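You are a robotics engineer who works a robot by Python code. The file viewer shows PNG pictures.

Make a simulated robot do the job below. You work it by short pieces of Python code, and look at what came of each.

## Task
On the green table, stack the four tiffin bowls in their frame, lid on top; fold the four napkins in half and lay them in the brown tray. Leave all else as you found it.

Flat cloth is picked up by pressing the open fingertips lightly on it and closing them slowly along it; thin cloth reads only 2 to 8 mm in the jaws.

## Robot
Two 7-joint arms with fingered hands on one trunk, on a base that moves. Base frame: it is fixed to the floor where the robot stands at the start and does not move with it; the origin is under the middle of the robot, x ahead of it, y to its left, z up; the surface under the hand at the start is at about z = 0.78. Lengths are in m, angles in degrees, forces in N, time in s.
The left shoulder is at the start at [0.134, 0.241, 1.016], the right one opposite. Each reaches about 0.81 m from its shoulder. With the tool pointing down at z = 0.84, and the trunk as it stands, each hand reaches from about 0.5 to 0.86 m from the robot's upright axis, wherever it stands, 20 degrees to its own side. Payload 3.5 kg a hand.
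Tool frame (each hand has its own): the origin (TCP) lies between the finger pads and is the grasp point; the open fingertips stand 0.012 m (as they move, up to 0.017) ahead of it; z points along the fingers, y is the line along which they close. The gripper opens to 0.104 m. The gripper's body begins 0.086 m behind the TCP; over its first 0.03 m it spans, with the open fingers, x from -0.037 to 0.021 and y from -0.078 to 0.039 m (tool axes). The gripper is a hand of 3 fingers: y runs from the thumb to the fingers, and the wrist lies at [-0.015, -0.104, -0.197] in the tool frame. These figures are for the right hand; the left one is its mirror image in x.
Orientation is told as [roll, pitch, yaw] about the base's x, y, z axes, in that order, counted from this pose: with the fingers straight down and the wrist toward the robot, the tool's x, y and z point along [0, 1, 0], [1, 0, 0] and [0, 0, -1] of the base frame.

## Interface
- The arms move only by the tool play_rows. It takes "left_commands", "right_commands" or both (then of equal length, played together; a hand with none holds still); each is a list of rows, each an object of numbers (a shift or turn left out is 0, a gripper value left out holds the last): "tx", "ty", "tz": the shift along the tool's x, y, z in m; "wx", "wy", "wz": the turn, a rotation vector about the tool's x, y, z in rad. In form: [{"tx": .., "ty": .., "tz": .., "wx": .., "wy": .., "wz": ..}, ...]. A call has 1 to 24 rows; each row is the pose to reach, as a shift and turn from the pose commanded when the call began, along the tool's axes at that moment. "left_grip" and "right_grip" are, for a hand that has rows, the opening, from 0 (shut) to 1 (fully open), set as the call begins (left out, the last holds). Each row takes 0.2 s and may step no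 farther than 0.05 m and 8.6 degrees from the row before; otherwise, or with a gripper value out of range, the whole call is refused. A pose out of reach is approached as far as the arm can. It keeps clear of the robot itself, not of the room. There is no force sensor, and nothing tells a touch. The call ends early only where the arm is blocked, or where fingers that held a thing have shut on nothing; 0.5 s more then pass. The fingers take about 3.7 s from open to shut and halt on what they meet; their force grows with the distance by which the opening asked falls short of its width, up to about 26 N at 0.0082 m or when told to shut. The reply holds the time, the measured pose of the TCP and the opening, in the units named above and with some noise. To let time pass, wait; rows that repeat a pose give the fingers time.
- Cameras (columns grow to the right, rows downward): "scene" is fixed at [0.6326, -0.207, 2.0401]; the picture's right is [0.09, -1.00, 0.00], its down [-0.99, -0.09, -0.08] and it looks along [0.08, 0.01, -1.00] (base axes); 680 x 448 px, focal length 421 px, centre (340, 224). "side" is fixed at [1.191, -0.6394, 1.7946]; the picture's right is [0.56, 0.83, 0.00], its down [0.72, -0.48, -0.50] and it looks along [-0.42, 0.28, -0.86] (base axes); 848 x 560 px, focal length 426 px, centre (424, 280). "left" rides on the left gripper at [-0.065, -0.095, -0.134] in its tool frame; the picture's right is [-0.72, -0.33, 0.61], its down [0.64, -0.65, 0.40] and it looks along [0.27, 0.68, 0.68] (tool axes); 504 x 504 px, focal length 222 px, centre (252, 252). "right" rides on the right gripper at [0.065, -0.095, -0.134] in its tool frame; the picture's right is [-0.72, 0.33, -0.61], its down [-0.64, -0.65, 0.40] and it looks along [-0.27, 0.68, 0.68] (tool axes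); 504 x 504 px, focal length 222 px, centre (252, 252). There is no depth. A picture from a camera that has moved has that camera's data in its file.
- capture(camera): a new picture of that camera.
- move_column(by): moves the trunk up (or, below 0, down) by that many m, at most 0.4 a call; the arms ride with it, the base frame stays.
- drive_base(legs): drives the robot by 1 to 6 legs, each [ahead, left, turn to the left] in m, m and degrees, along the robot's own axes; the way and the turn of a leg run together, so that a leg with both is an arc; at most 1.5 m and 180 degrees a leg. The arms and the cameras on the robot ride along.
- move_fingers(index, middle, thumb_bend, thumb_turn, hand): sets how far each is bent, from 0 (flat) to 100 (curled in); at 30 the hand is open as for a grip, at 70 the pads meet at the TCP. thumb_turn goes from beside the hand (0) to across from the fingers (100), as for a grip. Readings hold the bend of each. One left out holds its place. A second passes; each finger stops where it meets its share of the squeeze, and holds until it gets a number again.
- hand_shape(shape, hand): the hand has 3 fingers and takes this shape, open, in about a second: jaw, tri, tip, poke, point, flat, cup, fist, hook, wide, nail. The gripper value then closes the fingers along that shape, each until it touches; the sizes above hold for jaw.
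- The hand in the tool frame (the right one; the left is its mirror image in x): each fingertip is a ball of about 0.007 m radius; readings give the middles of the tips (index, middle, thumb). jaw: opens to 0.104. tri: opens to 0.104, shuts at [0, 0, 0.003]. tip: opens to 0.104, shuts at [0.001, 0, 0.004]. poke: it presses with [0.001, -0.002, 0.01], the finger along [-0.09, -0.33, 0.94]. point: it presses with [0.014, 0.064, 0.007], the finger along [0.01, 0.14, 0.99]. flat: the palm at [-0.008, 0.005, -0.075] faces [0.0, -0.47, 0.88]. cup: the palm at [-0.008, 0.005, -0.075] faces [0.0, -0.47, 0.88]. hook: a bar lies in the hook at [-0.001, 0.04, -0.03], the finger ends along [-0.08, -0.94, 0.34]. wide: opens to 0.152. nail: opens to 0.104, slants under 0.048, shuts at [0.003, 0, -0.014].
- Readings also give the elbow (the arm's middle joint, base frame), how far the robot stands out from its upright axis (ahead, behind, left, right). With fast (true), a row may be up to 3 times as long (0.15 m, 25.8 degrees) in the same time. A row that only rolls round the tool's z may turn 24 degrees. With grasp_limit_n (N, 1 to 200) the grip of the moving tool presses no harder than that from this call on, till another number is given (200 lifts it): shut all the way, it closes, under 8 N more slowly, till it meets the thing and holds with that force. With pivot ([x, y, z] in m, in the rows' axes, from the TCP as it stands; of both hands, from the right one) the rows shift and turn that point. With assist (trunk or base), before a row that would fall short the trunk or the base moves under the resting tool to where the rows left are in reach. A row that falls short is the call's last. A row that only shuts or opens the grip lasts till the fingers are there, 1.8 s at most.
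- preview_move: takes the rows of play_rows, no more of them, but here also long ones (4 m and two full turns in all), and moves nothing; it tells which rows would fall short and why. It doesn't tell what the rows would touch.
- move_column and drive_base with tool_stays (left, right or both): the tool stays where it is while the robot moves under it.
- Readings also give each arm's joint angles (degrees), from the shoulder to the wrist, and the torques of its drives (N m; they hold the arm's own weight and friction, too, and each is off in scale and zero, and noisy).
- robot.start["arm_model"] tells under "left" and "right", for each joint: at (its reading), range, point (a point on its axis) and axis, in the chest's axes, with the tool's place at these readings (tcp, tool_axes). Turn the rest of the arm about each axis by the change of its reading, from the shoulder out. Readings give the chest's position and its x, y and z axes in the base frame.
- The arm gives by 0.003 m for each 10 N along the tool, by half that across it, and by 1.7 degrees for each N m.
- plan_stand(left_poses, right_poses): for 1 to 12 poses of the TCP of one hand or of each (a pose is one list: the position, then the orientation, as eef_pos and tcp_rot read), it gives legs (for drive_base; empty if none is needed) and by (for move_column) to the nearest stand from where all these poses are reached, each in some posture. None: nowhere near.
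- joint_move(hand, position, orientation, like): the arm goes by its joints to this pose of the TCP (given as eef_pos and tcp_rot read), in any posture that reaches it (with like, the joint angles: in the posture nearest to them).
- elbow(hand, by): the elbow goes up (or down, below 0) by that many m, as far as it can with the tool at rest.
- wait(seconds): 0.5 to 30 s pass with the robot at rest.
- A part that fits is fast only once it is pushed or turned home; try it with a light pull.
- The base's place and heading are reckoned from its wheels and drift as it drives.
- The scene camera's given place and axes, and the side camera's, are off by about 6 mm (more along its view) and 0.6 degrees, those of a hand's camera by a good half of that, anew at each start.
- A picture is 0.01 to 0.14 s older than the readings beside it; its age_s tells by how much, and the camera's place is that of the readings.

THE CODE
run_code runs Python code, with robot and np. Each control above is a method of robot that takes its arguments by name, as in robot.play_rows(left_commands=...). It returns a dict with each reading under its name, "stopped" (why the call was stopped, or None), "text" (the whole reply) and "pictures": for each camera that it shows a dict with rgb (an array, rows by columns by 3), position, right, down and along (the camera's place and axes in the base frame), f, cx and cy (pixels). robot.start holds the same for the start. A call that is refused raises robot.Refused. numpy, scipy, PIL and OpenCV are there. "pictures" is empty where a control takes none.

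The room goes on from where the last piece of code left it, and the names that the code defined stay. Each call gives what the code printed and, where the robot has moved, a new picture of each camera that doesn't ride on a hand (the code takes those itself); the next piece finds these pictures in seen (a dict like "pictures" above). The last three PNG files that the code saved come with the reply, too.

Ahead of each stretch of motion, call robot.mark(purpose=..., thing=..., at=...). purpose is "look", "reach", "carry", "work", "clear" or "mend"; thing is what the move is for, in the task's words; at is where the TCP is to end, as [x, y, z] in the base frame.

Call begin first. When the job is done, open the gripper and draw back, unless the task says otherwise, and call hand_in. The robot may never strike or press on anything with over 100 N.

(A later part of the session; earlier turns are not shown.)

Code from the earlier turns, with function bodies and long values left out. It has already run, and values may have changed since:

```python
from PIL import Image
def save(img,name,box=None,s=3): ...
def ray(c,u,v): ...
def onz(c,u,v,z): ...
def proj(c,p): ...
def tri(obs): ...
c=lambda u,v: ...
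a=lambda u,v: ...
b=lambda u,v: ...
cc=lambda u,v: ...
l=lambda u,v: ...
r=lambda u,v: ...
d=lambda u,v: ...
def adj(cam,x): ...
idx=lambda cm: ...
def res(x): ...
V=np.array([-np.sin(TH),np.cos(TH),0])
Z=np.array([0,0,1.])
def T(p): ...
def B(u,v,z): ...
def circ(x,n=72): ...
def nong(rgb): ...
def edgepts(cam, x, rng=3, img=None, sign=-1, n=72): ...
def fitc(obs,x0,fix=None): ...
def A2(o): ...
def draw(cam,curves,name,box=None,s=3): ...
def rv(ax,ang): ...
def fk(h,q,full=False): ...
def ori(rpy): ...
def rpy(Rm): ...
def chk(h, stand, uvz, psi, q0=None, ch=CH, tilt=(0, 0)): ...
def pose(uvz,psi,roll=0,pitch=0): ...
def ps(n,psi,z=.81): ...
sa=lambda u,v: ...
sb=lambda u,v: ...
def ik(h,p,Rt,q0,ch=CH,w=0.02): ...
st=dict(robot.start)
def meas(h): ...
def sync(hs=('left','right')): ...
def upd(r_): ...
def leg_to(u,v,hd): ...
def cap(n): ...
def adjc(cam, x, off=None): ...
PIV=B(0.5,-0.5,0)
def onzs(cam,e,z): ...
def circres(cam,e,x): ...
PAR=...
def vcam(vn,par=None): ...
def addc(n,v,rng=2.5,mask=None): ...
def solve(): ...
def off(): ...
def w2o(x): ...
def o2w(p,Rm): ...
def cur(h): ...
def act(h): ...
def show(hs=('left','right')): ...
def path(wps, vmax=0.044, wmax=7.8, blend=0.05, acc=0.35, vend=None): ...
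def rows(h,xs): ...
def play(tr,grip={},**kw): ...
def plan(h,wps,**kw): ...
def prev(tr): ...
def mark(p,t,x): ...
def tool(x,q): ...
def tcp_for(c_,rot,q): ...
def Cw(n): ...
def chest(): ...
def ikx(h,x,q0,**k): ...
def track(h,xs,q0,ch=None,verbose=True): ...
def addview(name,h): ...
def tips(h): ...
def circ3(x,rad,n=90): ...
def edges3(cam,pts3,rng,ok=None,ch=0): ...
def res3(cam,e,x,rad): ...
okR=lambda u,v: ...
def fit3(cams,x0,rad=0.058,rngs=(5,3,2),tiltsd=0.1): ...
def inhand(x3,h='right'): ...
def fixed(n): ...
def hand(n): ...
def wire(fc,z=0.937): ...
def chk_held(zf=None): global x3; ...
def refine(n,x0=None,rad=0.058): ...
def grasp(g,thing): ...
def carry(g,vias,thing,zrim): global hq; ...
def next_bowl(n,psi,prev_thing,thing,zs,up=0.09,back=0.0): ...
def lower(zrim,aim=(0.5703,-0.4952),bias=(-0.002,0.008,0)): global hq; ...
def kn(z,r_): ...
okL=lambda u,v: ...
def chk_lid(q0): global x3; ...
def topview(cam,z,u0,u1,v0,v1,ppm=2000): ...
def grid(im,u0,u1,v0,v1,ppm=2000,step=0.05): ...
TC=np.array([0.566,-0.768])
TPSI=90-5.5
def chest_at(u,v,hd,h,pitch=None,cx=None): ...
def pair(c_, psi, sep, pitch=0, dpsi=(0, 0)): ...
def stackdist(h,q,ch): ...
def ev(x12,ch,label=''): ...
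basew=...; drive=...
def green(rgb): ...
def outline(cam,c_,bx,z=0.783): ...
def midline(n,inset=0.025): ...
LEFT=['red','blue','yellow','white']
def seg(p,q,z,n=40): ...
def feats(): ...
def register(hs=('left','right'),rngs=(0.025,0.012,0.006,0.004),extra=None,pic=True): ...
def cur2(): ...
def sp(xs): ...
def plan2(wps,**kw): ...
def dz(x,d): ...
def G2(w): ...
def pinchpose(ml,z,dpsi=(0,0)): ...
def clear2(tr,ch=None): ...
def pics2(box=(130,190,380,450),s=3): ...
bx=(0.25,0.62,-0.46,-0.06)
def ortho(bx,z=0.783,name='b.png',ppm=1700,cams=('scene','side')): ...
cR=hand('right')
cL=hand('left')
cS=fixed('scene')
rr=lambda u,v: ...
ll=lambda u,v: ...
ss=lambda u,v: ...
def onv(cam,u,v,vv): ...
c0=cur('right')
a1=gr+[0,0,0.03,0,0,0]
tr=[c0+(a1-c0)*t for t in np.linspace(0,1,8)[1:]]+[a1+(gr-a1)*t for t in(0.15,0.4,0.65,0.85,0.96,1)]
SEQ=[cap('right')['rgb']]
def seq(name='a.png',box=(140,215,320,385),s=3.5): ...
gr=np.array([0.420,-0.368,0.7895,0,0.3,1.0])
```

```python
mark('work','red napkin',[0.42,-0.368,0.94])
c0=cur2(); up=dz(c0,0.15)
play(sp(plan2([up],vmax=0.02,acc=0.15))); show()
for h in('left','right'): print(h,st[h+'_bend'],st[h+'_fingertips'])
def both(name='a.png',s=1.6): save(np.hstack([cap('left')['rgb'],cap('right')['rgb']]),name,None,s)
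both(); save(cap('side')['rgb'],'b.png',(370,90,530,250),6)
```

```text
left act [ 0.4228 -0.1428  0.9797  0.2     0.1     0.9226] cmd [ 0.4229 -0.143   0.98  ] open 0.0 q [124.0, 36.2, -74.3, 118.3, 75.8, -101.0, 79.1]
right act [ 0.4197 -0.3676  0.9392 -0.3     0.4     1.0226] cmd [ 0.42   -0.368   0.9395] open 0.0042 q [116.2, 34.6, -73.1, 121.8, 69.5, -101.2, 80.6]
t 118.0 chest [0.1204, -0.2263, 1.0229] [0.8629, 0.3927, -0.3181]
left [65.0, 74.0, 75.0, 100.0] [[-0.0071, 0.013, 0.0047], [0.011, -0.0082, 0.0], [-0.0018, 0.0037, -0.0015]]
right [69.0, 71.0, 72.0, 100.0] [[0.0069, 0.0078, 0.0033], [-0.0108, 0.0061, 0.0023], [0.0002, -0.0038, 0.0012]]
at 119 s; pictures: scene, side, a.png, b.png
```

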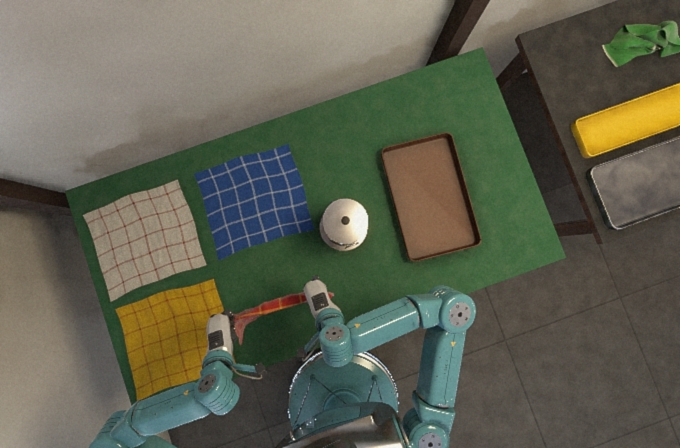

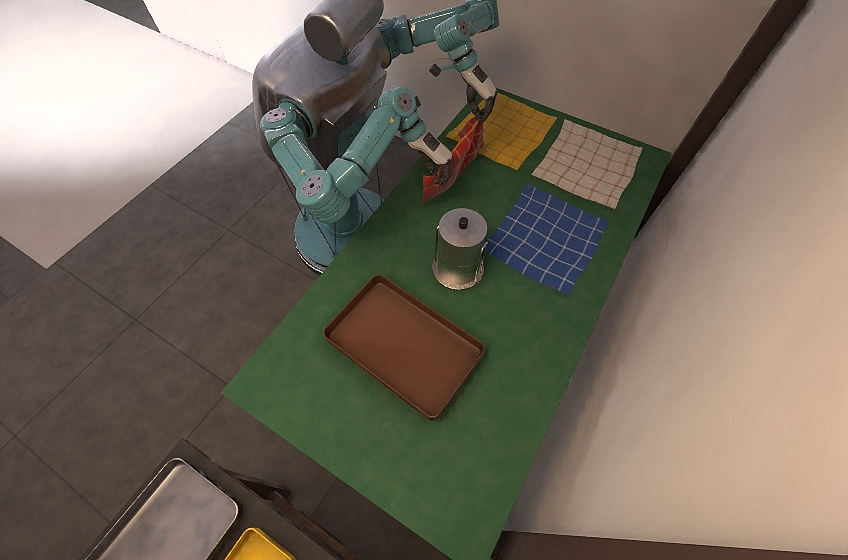

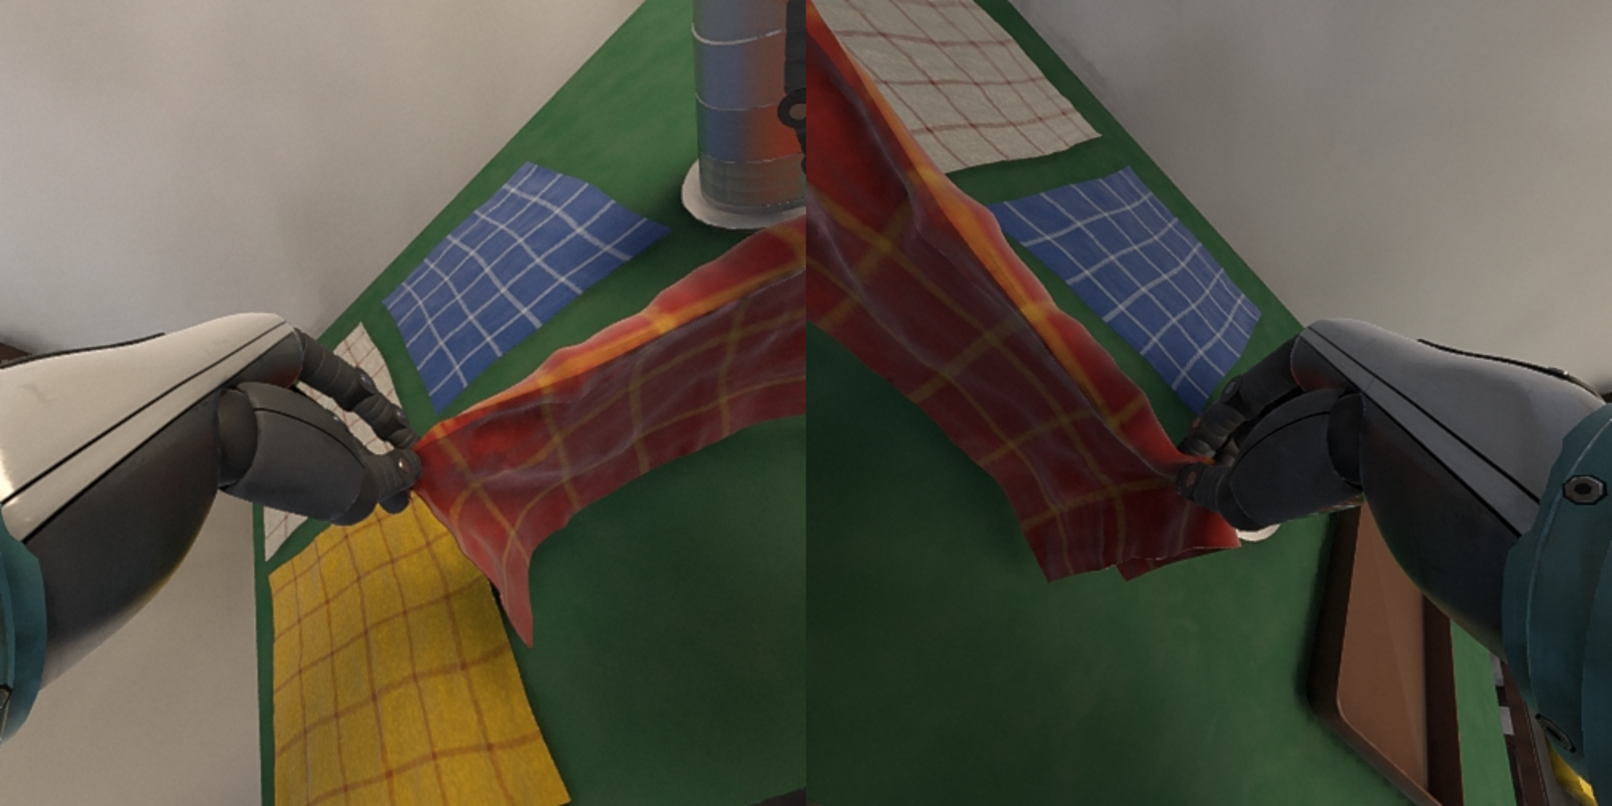

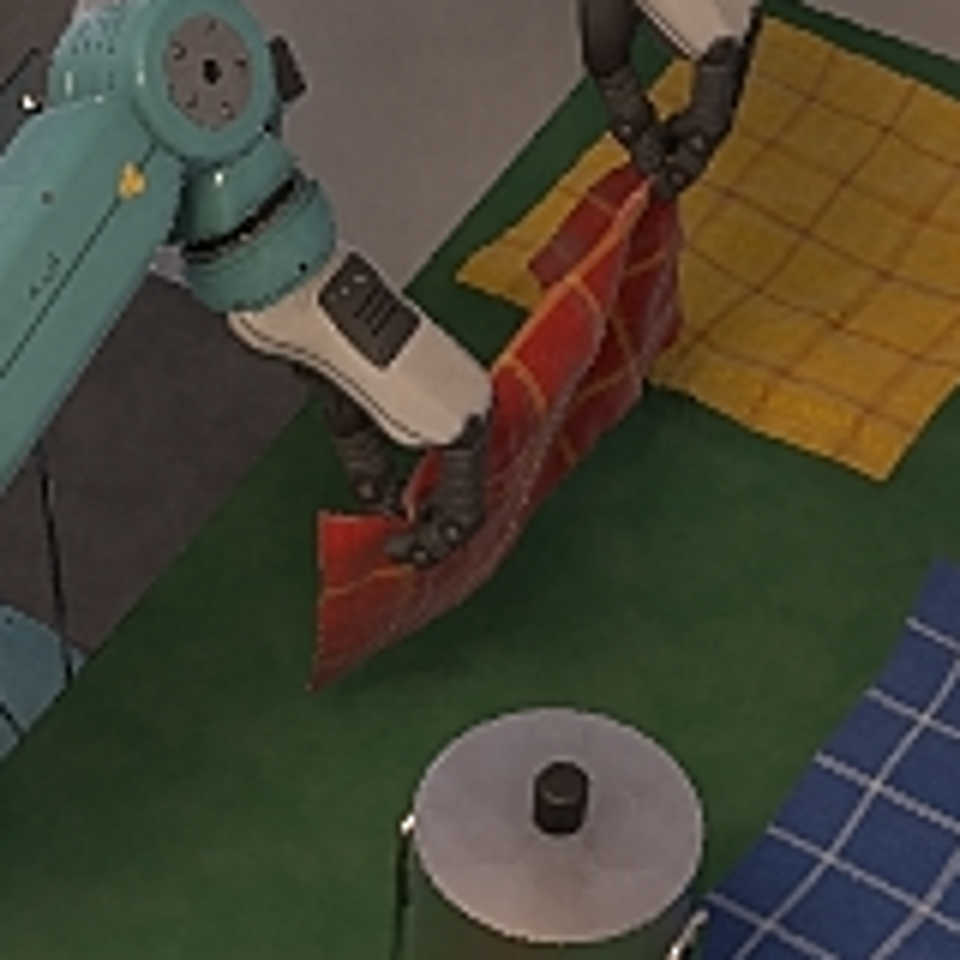

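```python
cR=hand('right'); cL=hand('left'); cS=fixed('scene'); cD=fixed('side')
def bright(im,g=0.7): return (255*(im/255.)**g).astype(np.uint8)
save(bright(cR['rgb']),'a.png',(0,120,300,400),4)
cS['rgb']=np.mean([cap('scene')['rgb'] for i in range(4)],0).astype(np.uint8); save(bright(cS['rgb']),'c.png',(215,265,355,365),8)
save(bright(cL['rgb']),'b.png',(230,130,504,420),3.5)
```

```text
at 119 s; pictures: a.png, c.png, b.png
```

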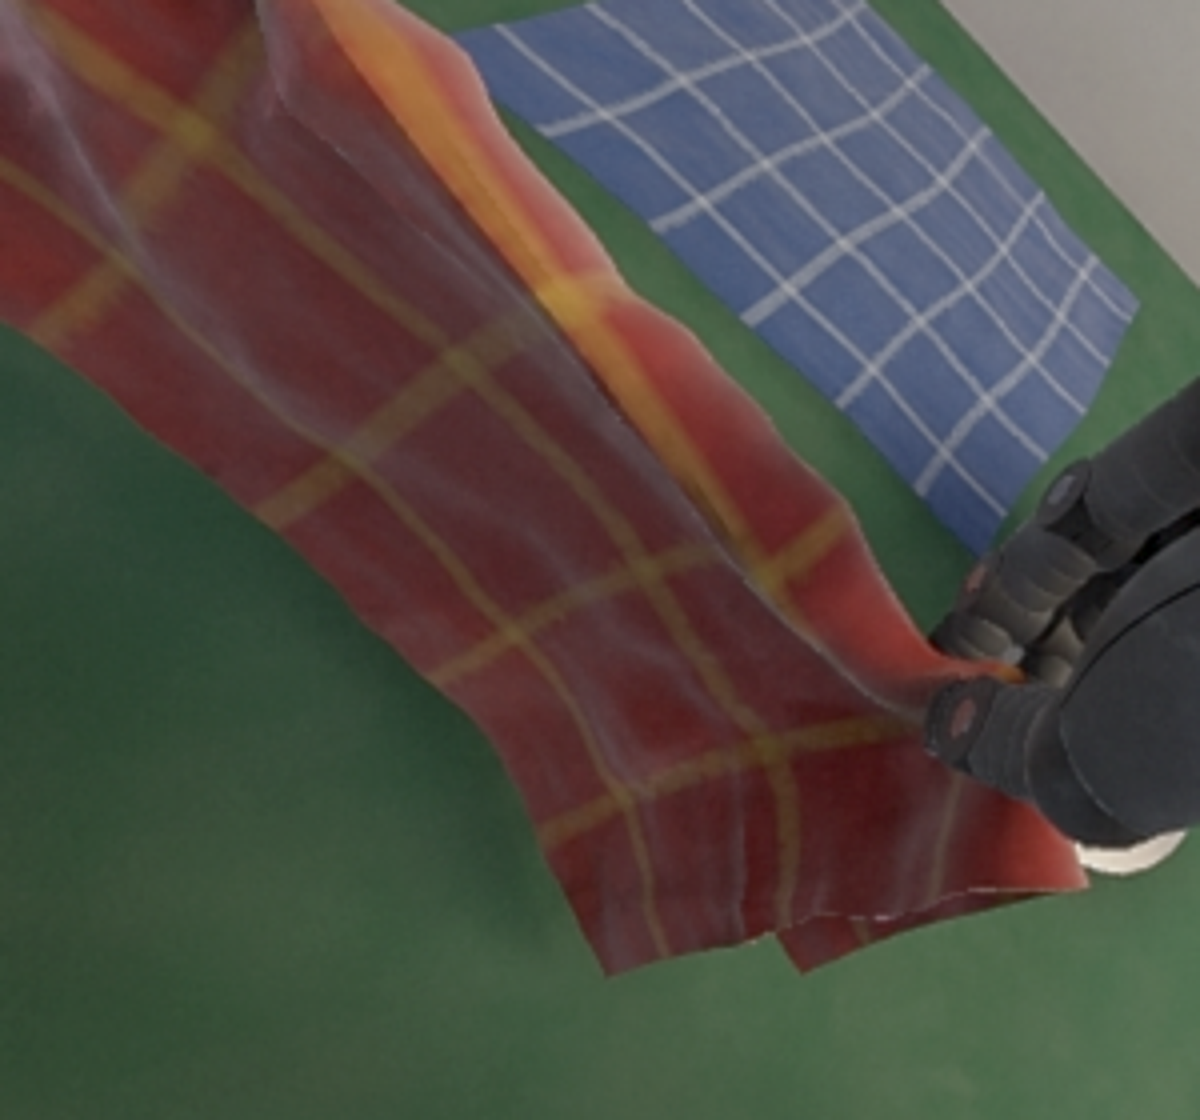

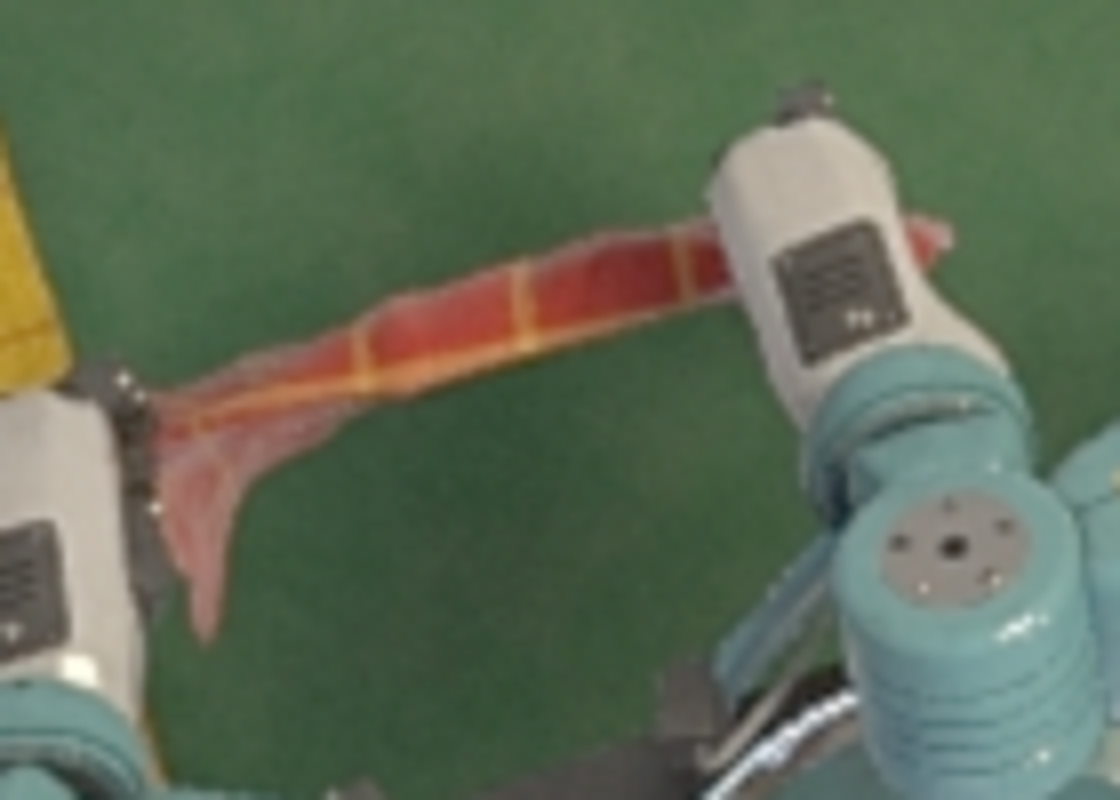

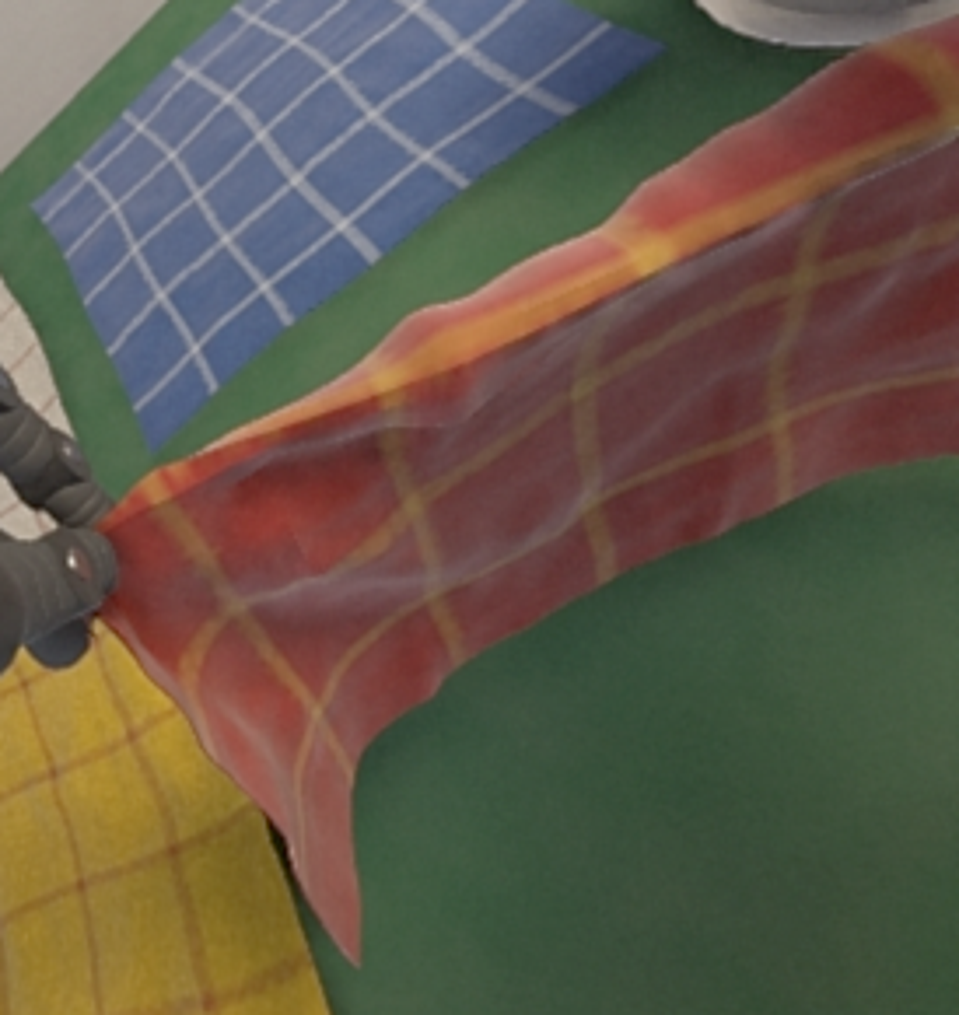

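```python
rr=lambda u,v:(cR,u/4,120+v/4); ll=lambda u,v:(cL,230+u/3.5,130+v/3.5); ss=lambda u,v:(cS,215+u/8,265+v/8); dd_=lambda u,v:(cD,370+u/6,90+v/6)
for n,o in {'crest end':[rr(1088,885),dd_(320,512)],'near corner?':[rr(608,977),dd_(310,692)],'far corner?':[rr(803,973),dd_(310,692)],
 's3 bottom':[rr(272,520),ll(603,582)],'s4 bottom':[rr(437,680),ll(787,503)],'s2 bottom':[rr(38,335),ll(455,662)],'s3 mid':[rr(567,303),ll(648,252)],'left near corner':[ll(360,968),ss(205,645),dd_(535,278)]}.items():
    p,e=tri(o); print(n,T(p),e)
for nme,o in(('near corner',rr(608,977)),('s5 bottom',rr(543,838)),('far corner',rr(803,973))):
    print(nme,[T(onz(*o,z)) for z in(0.79,0.80,0.81,0.83,0.85)])
cD['rgb']=np.mean([cap('side')['rgb'] for i in range(4)],0).astype(np.uint8); save(bright(cD['rgb']),'a.png',(410,110,500,215),10)
```

```text
crest end [ 0.3953 -0.3925  0.9561] [[0.1, 0.8], [0.2, -0.0]]
near corner? [ 0.375  -0.3686  0.7969] [[-0.1, 1.3], [0.4, -0.0]]
far corner? [ 0.3925 -0.4001  0.84  ] [[0.0, -0.7], [-0.2, 0.0]]
s3 bottom [ 0.4126 -0.2305  0.8198] [[-1.9, 1.1], [-1.0, -1.5]]
s4 bottom [ 0.4053 -0.2833  0.816 ] [[-1.7, 1.2], [-1.2, -1.5]]
s2 bottom [ 0.4093 -0.1804  0.8402] [[-1.6, 0.7], [-0.6, -1.0]]
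s3 mid [ 0.4182 -0.2679  0.9551] [[-0.6, 0.3], [-0.3, -0.5]]
left near corner [ 0.3517 -0.1095  0.8517] [[-1.1, -0.9], [-0.3, -0.1], [-0.6, 0.1]]
near corner [array([ 0.3774, -0.3694,  0.79  ]), array([ 0.3756, -0.3671,  0.8   ]), array([ 0.3738, -0.3648,  0.81  ]), array([ 0.3702, -0.3602,  0.83  ]), array([ 0.3666, -0.3555,  0.85  ])]
s5 bottom [array([ 0.3971, -0.3319,  0.79  ]), array([ 0.3946, -0.3309,  0.8   ]), array([ 0.3921, -0.3299,  0.81  ]), array([ 0.3871, -0.3279,  0.83  ]), array([ 0.3821, -0.3259,  0.85  ])]
far corner [array([ 0.4059, -0.4211,  0.79  ]), array([ 0.4031, -0.417 ,  0.8   ]), array([ 0.4003, -0.4128,  0.81  ]), array([ 0.3947, -0.4046,  0.83  ]), array([ 0.3891, -0.3963,  0.85  ])]
at 119 s; pictures: a.png
```

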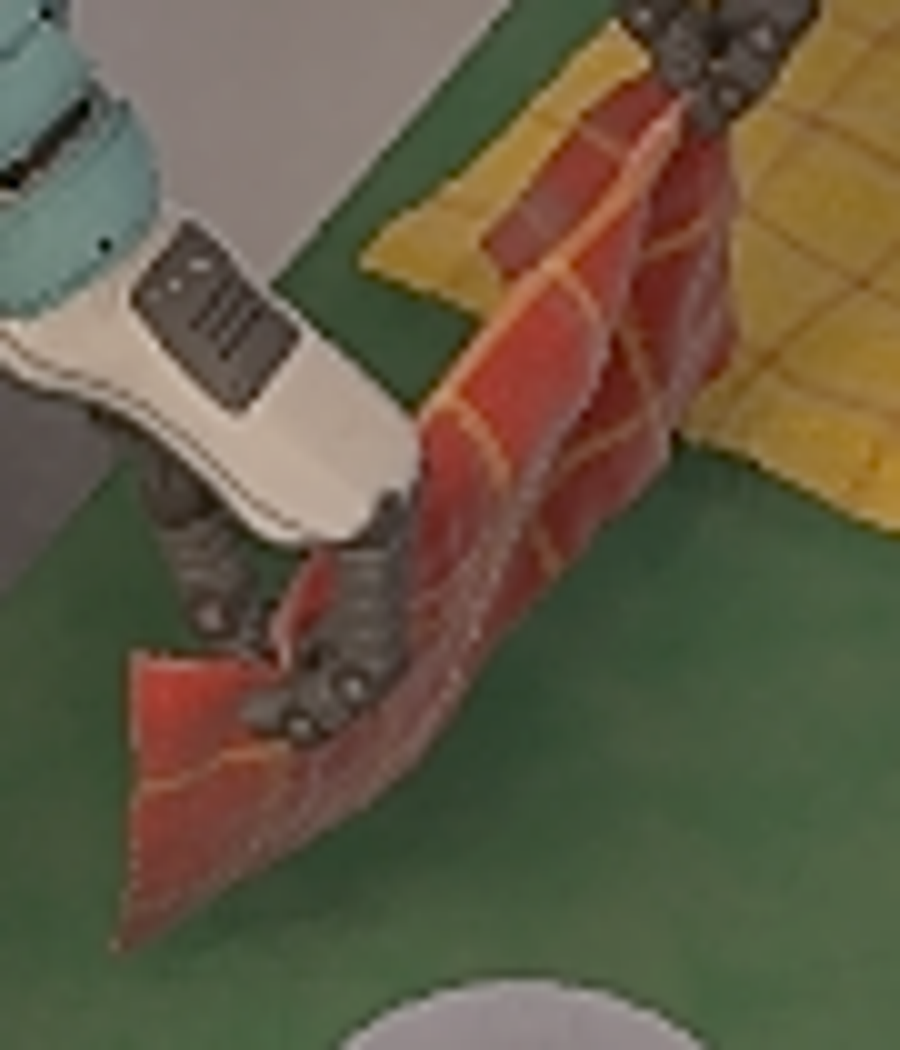

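```python
c0_=vcam('R0')
for nme,(u,v) in {'foot end':(367,708),'foot2':(440,685),'foot3':(600,692),'other':(840,935),'other2':(728,730)}.items(): print(nme,T(onz(c0_,u/2,v/2,0.02)),T(onz(c0_,u/2,v/2,0.15)))
TA=np.radians(TPSI); TS=np.array([np.cos(TA),np.sin(TA)]); TL=np.array([np.sin(TA),-np.cos(TA)])  # across (to the left), along (far)
def trayp(l,s): return TC+l*TL+s*TS
def tray2(ll_,lr_,s,z,pitch=0,dpsi=(0,0)):
    s=np.broadcast_to(s,2); z=np.broadcast_to(z,2); pitch=np.broadcast_to(pitch,2)
    return np.r_[trayp(ll_,s[0]),z[0],0,pitch[0],TPSI+dpsi[0],trayp(lr_,s[1]),z[1],0,pitch[1],TPSI+dpsi[1]]
def moved(x12,a_,b_):
    x=np.array(x12,float); Rz=rv(Z,np.radians(b_[2]-a_[2]))[:2,:2]
    for i in(0,6): x[i:i+2]=Rz@(x[i:i+2]-a_[:2])+b_[:2]; x[i+5]+=b_[2]-a_[2]
    return x
def rigid(xa,xb,n=6):
    # waypoints that keep the distance between the hands while the pair turns
    out=[]
    def dec(x): d_=x[:2]-x[6:8]; return (x[:2]+x[6:8])/2,np.linalg.norm(d_),np.arctan2(d_[1],d_[0])
    ca,sa_,aa=dec(xa); cb,sb_,ab=dec(xb); ab=aa+(ab-aa+np.pi)%(2*np.pi)-np.pi
    for t in np.linspace(0,1,n+1)[1:]:
        x=xa+(xb-xa)*t; c_=ca+(cb-ca)*t; s_=sa_+(sb_-sa_)*t; an=aa+(ab-aa)*t; e_=np.array([np.cos(an),np.sin(an)])*s_/2
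        x[:2]=c_+e_; x[6:8]=c_-e_; out.append(x)
    return out
def simchest(stn):
    cp,ca=chest_at(*stn,0); o=off(); Rz=rv(Z,-o[2]); return Rz@(cp-PIV-[o[0],o[1],0])+PIV,Rz@ca
b0=basew(); print(b0)
for stn in[(0.01,-1.0,30),(0.01,-1.05,30),(0.01,-1.05,38),(0.0,-1.1,40)]:
    x0_=moved(dz(cur2(),0.05),b0,np.array(stn)); print(stn,np.round(x0_,2))
    A_=tray2(-0.114,0.111,-0.07,(0.97,0.93),dpsi=(-8,0)); E_=tray2(-0.114,0.111,(0.055,0.04),(0.805,0.803),pitch=(20,12),dpsi=(-8,0))
    tr=path([x0_]+rigid(x0_,A_)+[E_],blend=0.01); clear2(tr,simchest(stn))
```

```text
foot end [ 0.2922 -1.0193  0.02  ] [ 0.2776 -0.9666  0.15  ]
foot2 [ 0.3581 -1.2083  0.02  ] [ 0.3355 -1.1328  0.15  ]
foot3 [ 0.3895 -1.8308  0.02  ] [ 0.3632 -1.6801  0.15  ]
other [-0.4113 -3.1059  0.02  ] [-0.3409 -2.8014  0.15  ]
other2 [ 0.3014 -2.6147  0.02  ] [ 0.2857 -2.3694  0.15  ]
[-0.1032 -0.2623 -0.0036]
(0.01, -1.0, 30) [ 0.41 -0.63  1.03  0.1   0.1  31.03  0.52 -0.83  0.99 -0.    0.3  31.  ]
left end q [117.  15. -99.  96.  84. -93. 127.] max err 1 min margin 0 max j2 33 stack dist 0.118
right end q [103.  13. -73.  44.  86. -74. -26.] max err 0 min margin 12 max j2 46 stack dist 0.163
(0.01, -1.05, 30) [ 0.41 -0.68  1.03  0.1   0.1  31.03  0.52 -0.88  0.99 -0.    0.3  31.  ]
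left end q [116.  21. -98.  95.  82. -93. 120.] max err 1 min margin 0 max j2 33 stack dist 0.118
right end q [107.  -5. -72.  14.  87. -72. -38.] max err 6 min margin 10 max j2 41 stack dist 0.165
(0.01, -1.05, 38) [ 0.35 -0.63  1.03  0.1   0.1  39.03  0.49 -0.81  0.99 -0.    0.3  39.  ]
left end q [113.   8. -94.  83.  79. -94. 114.] max err 1 min margin 0 max j2 33 stack dist 0.118
right end q [102.  20. -73.  47.  85. -73. -22.] max err 0 min margin 12 max j2 50 stack dist 0.163
(0.0, -1.1, 40) [ 0.33 -0.67  1.03  0.1   0.1  41.03  0.47 -0.84  0.99 -0.    0.3  41.  ]
left end q [110.   7. -91.  74.  75. -94. 103.] max err 0 min margin 0 max j2 33 stack dist 0.118
right end q [107.   2. -71.  10.  87. -72. -39.] max err 4 min margin 8 max j2 47 stack dist 0.164
at 119 s; pictures: none, as the robot has not moved
```

```python
def prev_at(stn,tr,pre=None):
    b0=basew(); xs=np.array([moved(x,np.array(stn,float),b0) for x in tr])
    if pre is not None: xs=np.vstack([pre,xs])
    ii=np.unique(np.linspace(0,len(xs)-1,min(len(xs),24)).round().astype(int))
    r_=robot.preview_move(**{h+'_commands':rows(h,v[ii]) for h,v in sp(xs).items()}); return ' / '.join(l[:230] for l in r_['text'].split('\n') if 'fingertips' not in l)
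for stn in[(0.0,-1.0,30),(0.0,-1.03,35),(0.0,-1.08,38)]:
  for dl in(-8,-20):
    x0_=moved(dz(cur2(),0.05),b0,np.array(stn))
    A_=tray2(-0.114,0.111,-0.07,(0.97,0.93),dpsi=(dl,0)); E_=tray2(-0.114,0.111,(0.055,0.04),(0.805,0.803),pitch=(20,12),dpsi=(dl,0))
    tr=path([x0_]+rigid(x0_,A_)+[E_],blend=0.01); print(stn,dl,prev_at(stn,np.vstack([x0_,tr])))
```

```text
(0.0, -1.0, 30) -8 every row is in reach
(0.0, -1.0, 30) -20 every row is in reach
(0.0, -1.03, 35) -8 every row is in reach
(0.0, -1.03, 35) -20 every row is in reach
(0.0, -1.08, 38) -8 every row is in reach
(0.0, -1.08, 38) -20 every row is in reach
at 119 s; pictures: scene, side
```

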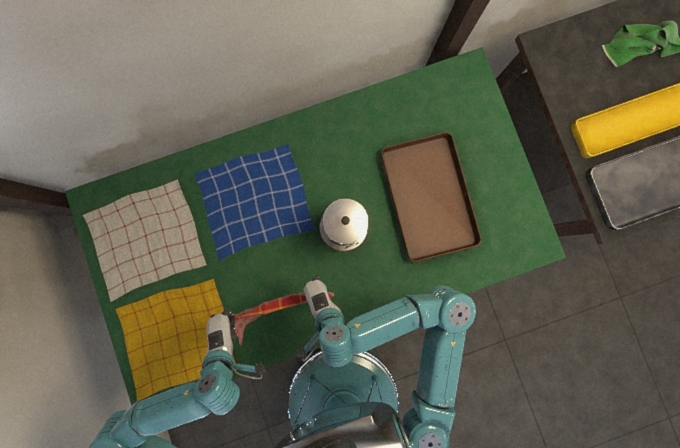

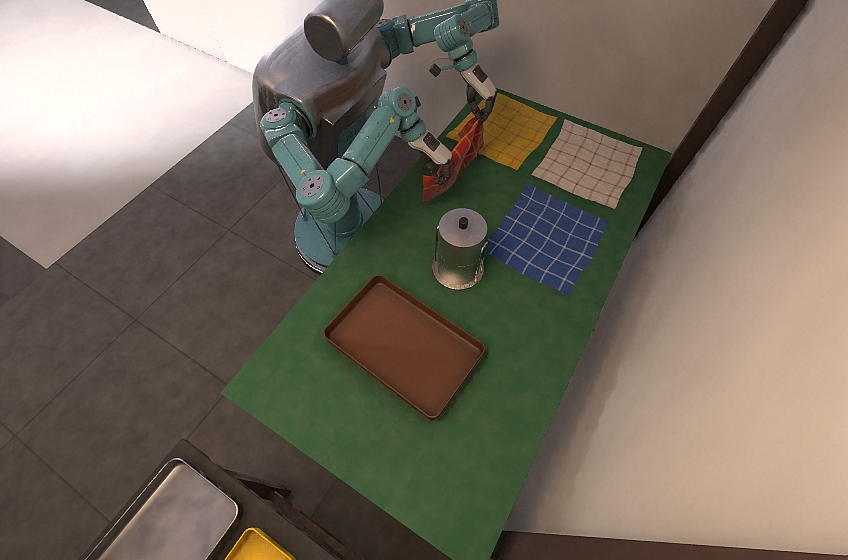

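```python
mark('carry','red napkin',[*trayp(0.111,0.04),0.803])
play(sp(plan2([dz(cur2(),0.055)],vmax=0.025)))
LEFT.remove('red')
STN=(0.0,-1.0,32)
drive([STN]); show()
def trayfeats():
    # outer top edge of the tray, normal toward the green
    F=[]; hl,hw=0.1765,0.111
    for l in np.linspace(-0.15,0.15,16):
        for sg in(-1,1): F.append((np.r_[trayp(l,sg*hw),0.8135],sg*TS))
    for s in np.linspace(-0.085,0.085,10):
        for sg in(-1,1): F.append((np.r_[trayp(sg*hl,s),0.8135],sg*TL))
    return F
def traypts(): return np.array([B(*p) for p,nn in trayfeats()])
register(pic=False)
def both2(name='a.png',s=1.6,extra=[]):
    ims=[]
    for h in('left','right'):
        cm=hand(h); pts_=np.vstack([np.array([B(*p) for p,nn in feats()]),traypts(),circ(PAR['c_frame'])]+extra); pts_=pts_[(pts_-cm['position'])@cm['along']>0.05]
        draw(cm,[pts_],'t.jpg',None,s); ims.append(np.array(Image.open('t.jpg')))
    Image.fromarray(np.hstack(ims)).save(name)
both2()
```

```text
legs [[-0.105, -0.747, 32.004]] base [ 0.0074 -0.9936 33.4346]
left act [ 0.3806 -0.6039  1.0346  0.2     0.1    34.4226] cmd [ 0.3806 -0.6039  1.0346] open 0.0 q [132.5, 34.5, -74.5, 111.1, 82.6, -101.9, 75.1]
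right act [ 0.5021 -0.7936  0.9943 -0.2     0.4    34.5226] cmd [ 0.5021 -0.7936  0.9943] open 0.0042 q [125.0, 33.6, -72.7, 116.1, 77.4, -101.9, 77.7]
t 124.4 chest [0.4807, -0.7965, 1.0233] [0.5037, 0.8033, -0.3179]
offset [ 0.0068 -0.0038  0.0093] change [0.0073 0.0014 0.0055] n 172 med 0.9078664964478517 sd mm [0.427  0.4681 1.0945]
at 125 s; pictures: scene, side, a.png
```

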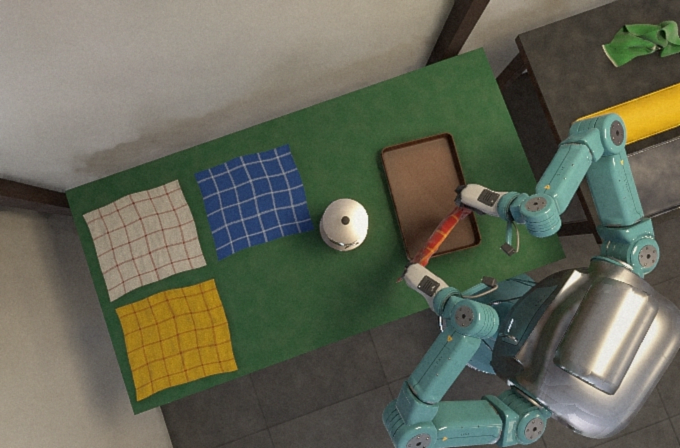

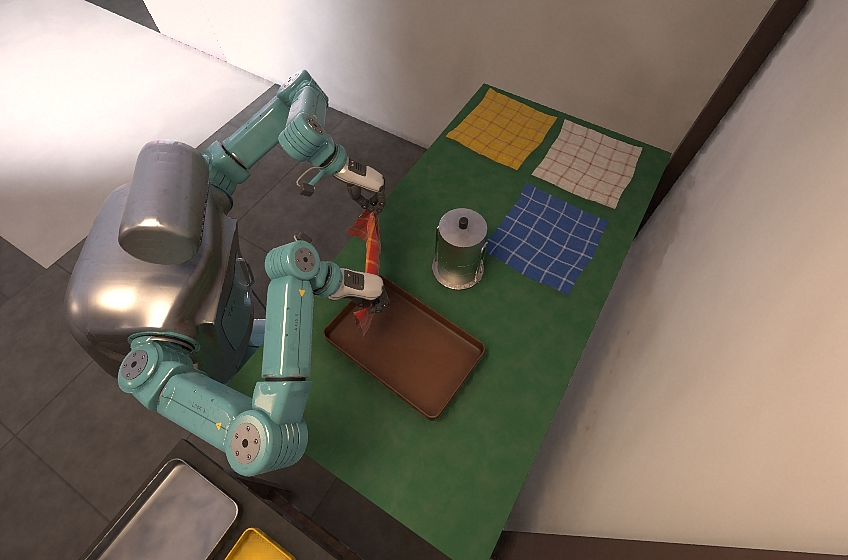

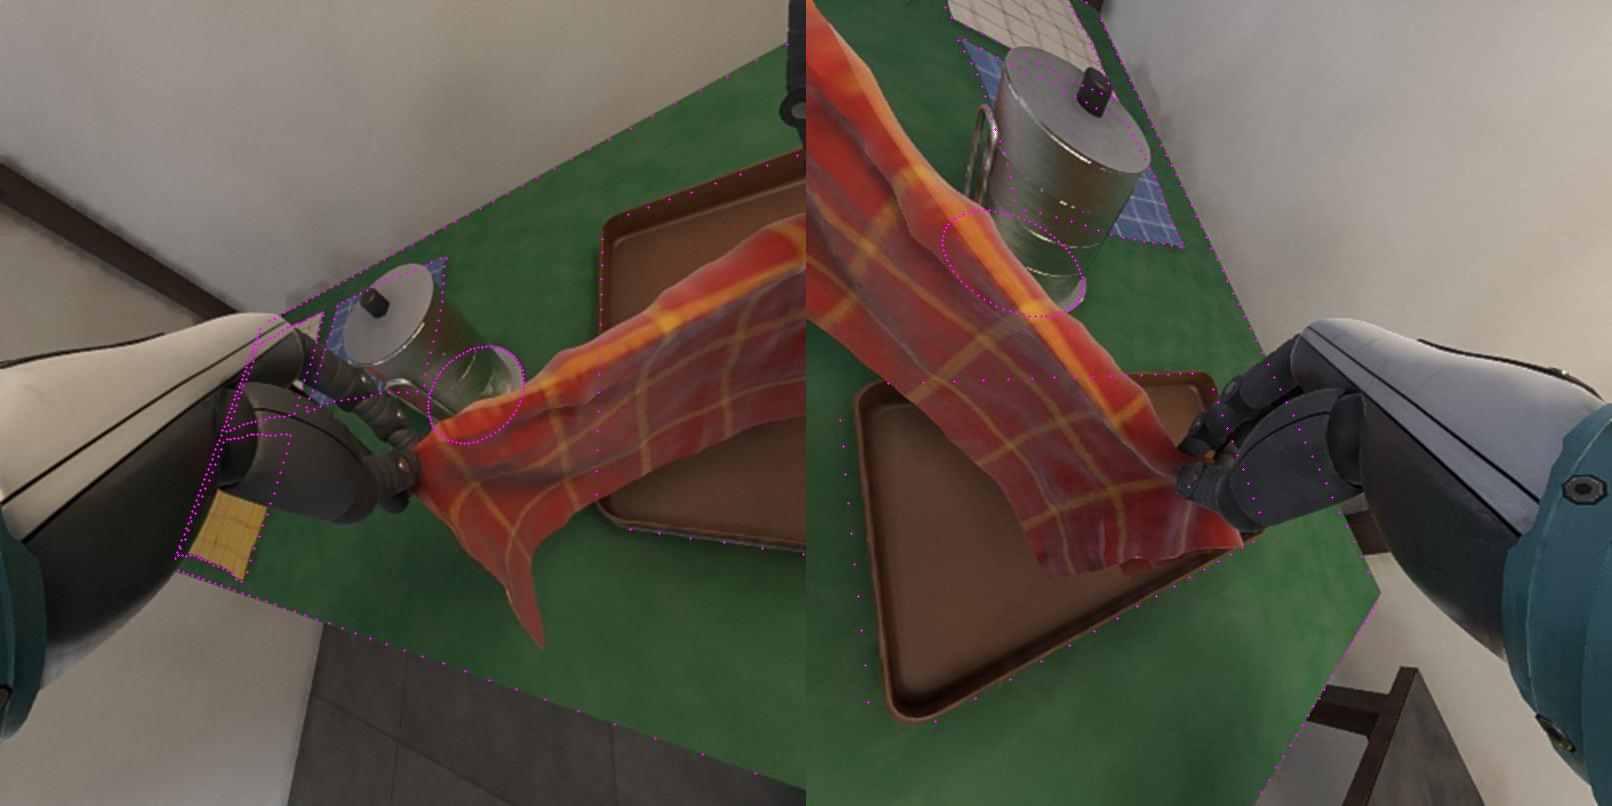

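```python
tb_=(0.35,0.78,-0.93,-0.6)
ortho(tb_,z=0.81,name='a.png',ppm=2000); ortho(tb_,z=0.81,name='b.png',ppm=2000,cams=('left','right'))
print(TC,trayp(0.1765,0),trayp(-0.1765,0))
```

```text
[ 0.566 -0.768] [ 0.7417 -0.7849] [ 0.3903 -0.7511]
at 125 s; pictures: a.png, b.png
```

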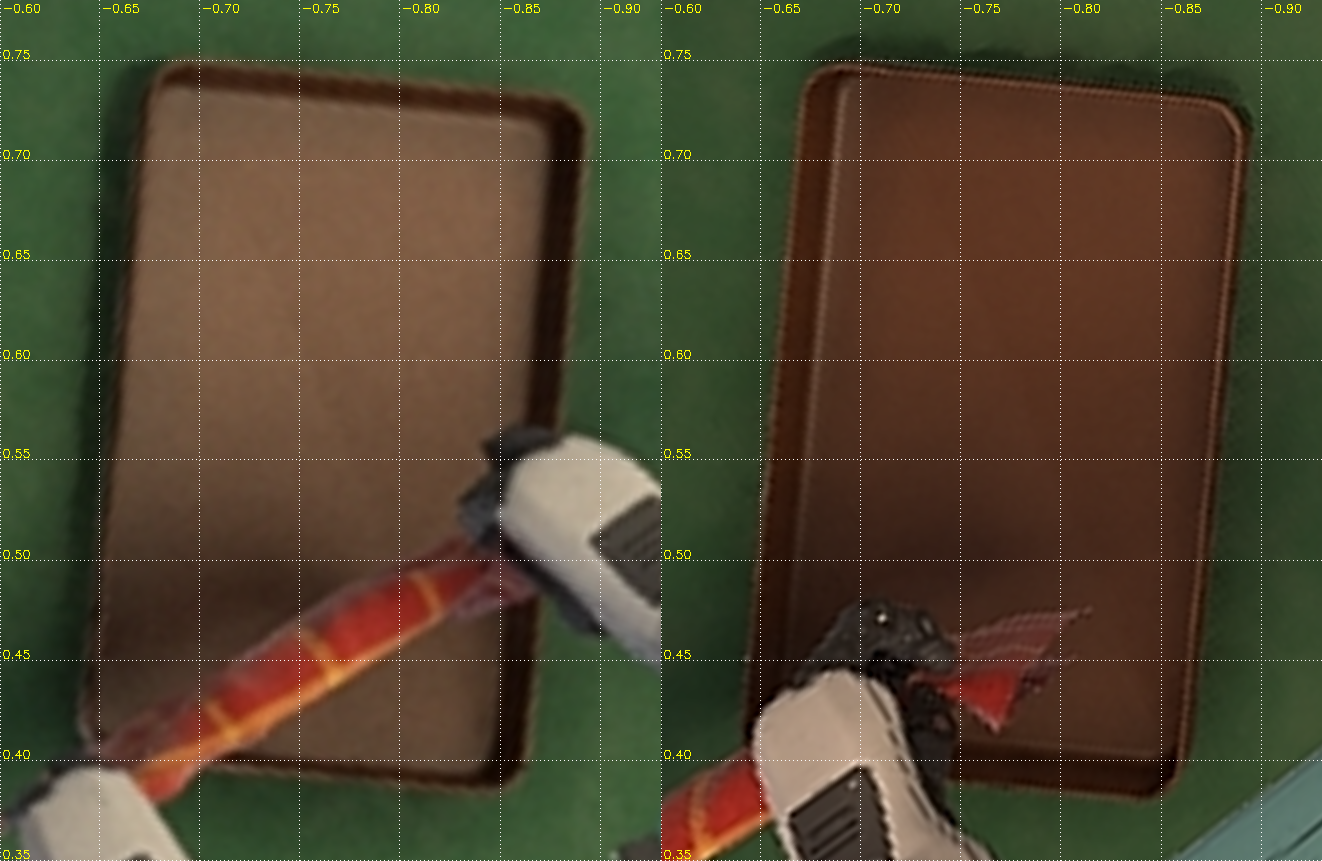

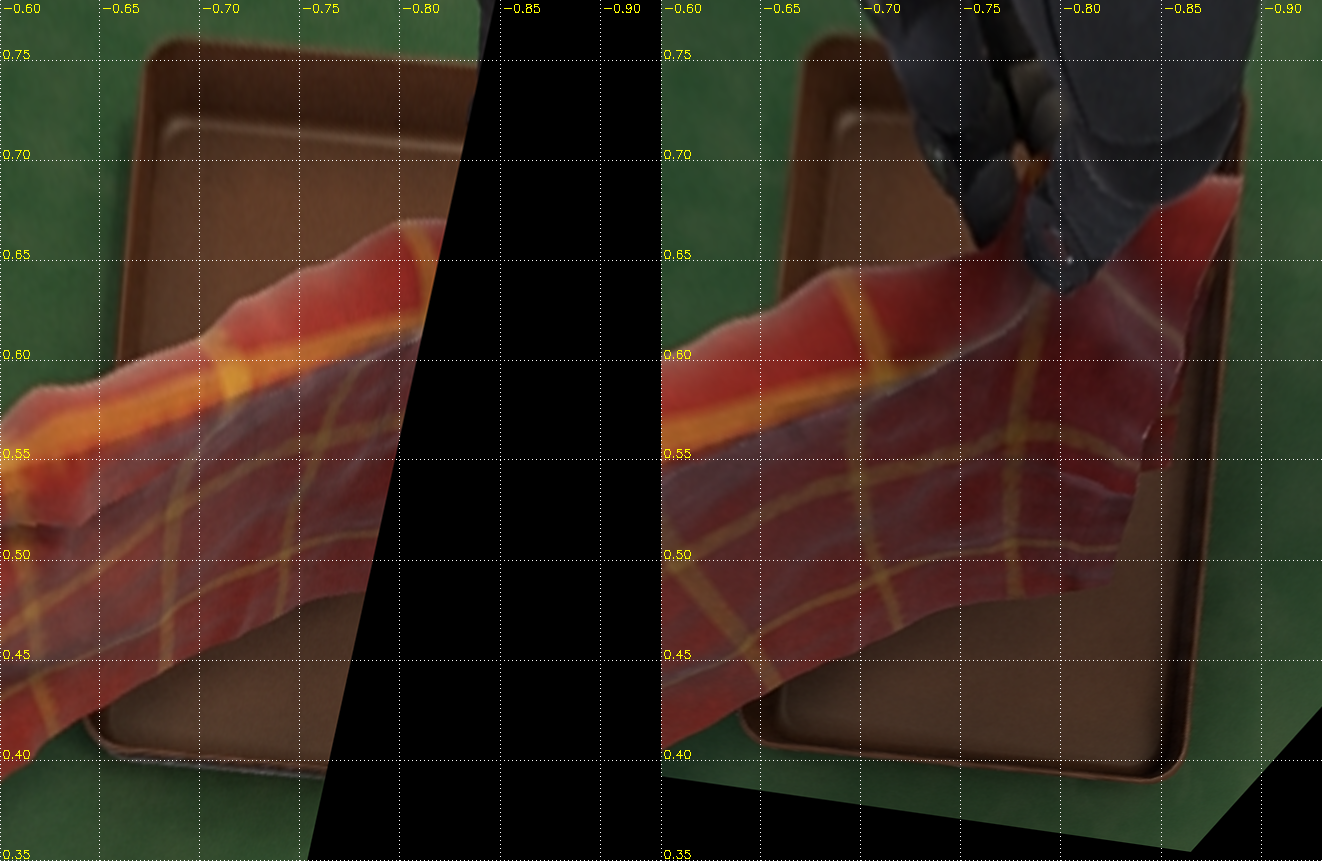

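```python
TC=np.array([0.566,-0.767])
def regtray(hs=('left','right'),n=3):
    cp=np.mean([T(hand(h)['position'])[:2] for h in hs],0)
    ex=[(p,nn) for p,nn in trayfeats() if (p[:2]-cp)@nn>-0.02]
    register(hs,extra=ex*n,pic=False,rngs=(0.02,0.012,0.008))
regtray(n=5); both2(); show()
```

```text
offset [ 0.0033 -0.0059  0.002 ] change [-0.0035 -0.0021 -0.0073] n 405 med 1.4492498960352551 sd mm [0.213  0.3076 0.7062]
left act [ 0.3836 -0.6059  1.0346  0.2     0.1    34.3151] cmd [ 0.3836 -0.6059  1.0346] open 0.0 q [132.5, 34.5, -74.5, 111.1, 82.6, -101.9, 75.1]
right act [ 0.5047 -0.7958  0.9943 -0.2     0.4    34.4151] cmd [ 0.5047 -0.7958  0.9943] open 0.0042 q [125.0, 33.6, -72.7, 116.1, 77.4, -101.9, 77.7]
t 124.4 chest [0.4807, -0.7965, 1.0233] [0.5037, 0.8033, -0.3179]
at 125 s; pictures: a.png
```

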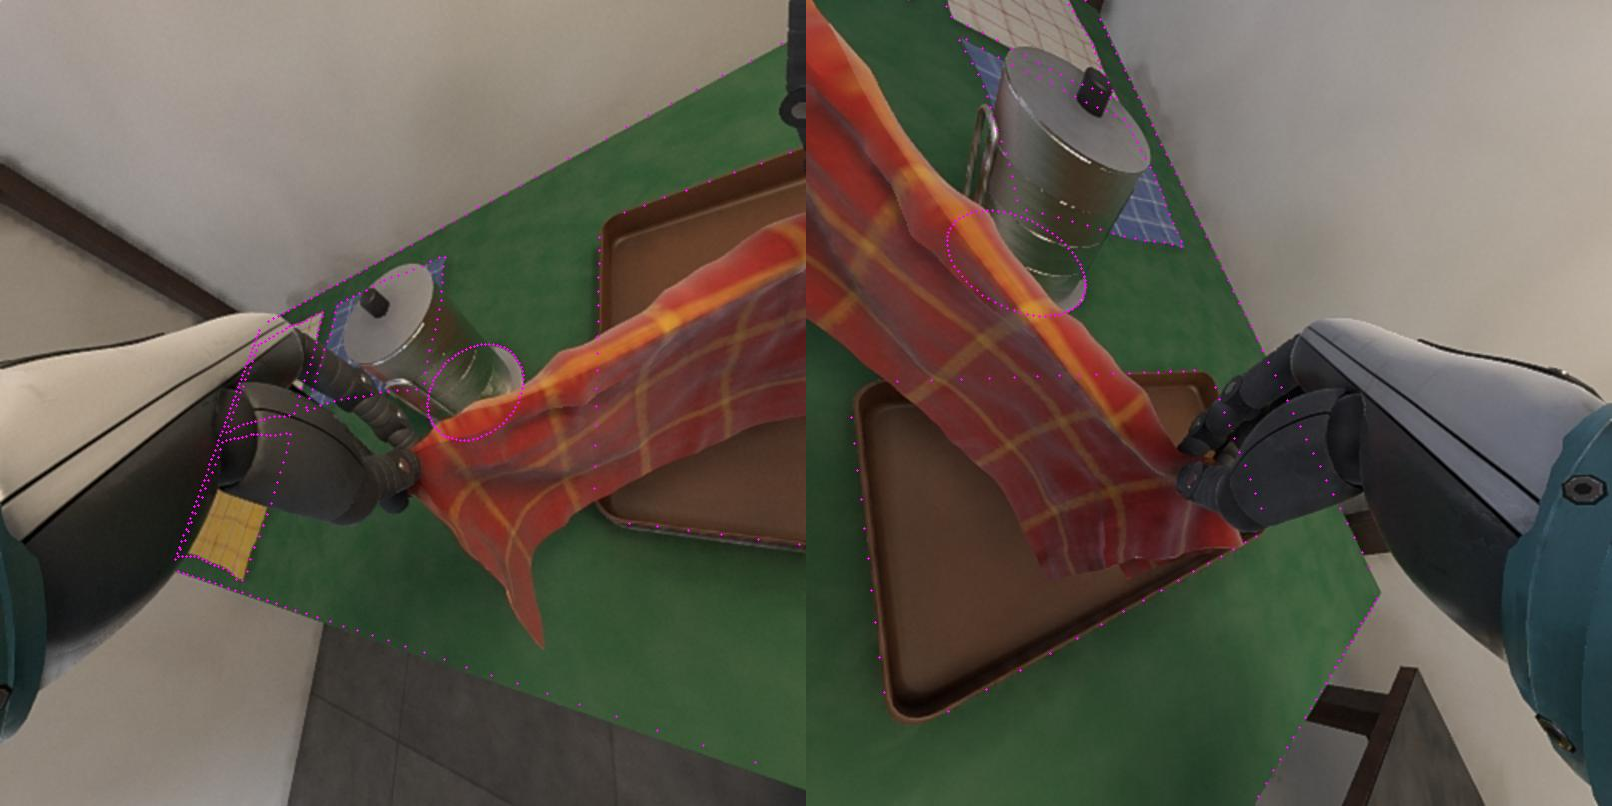

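```python
A_=tray2(-0.114,0.111,-0.072,(1.0,0.962),dpsi=(-10,0))
tr=plan2(rigid(cur2(),A_),blend=0.012,vmax=0.028,wmax=5.5,acc=0.15); r_=prev(sp(tr))
tb_=(0.35,0.78,-0.95,-0.6)
if 'every row' in r_['text']:
    play(sp(tr)); show(); both2(); save(bright(cap('side')['rgb']),'b.png',(300,230,520,440),4.5)
```

```text
16 rows; every row is in reach
left fingertips at the last pose, as now bent (base frame): [[0.751, -0.546, 0.997], [0.737, -0.57, 1.001], [0.748, -0.557, 1.002]]
right fingertips at the last pose, as now bent (base frame): [[0.95, -0.482, 0.958], [0.968, -0.478, 0.96], [0.961, -0.49, 0.961]]
left act [ 0.4454 -0.8283  1.0003  0.1    -0.2    74.1151] cmd [ 0.4456 -0.8277  1.    ] open 0.0 q [149.3, -17.6, -93.0, 75.0, 102.6, -110.0, 126.7]
right act [ 0.6692 -0.8504  0.9624  0.     -0.2    84.5151] cmd [ 0.6696 -0.8493  0.962 ] open 0.0042 q [110.1, 48.1, -64.1, 82.4, 97.8, -81.1, -15.6]
t 129.2 chest [0.4811, -0.7967, 1.0227] [0.5036, 0.8031, -0.3185]
at 130 s; pictures: scene, side, a.png, b.png
```

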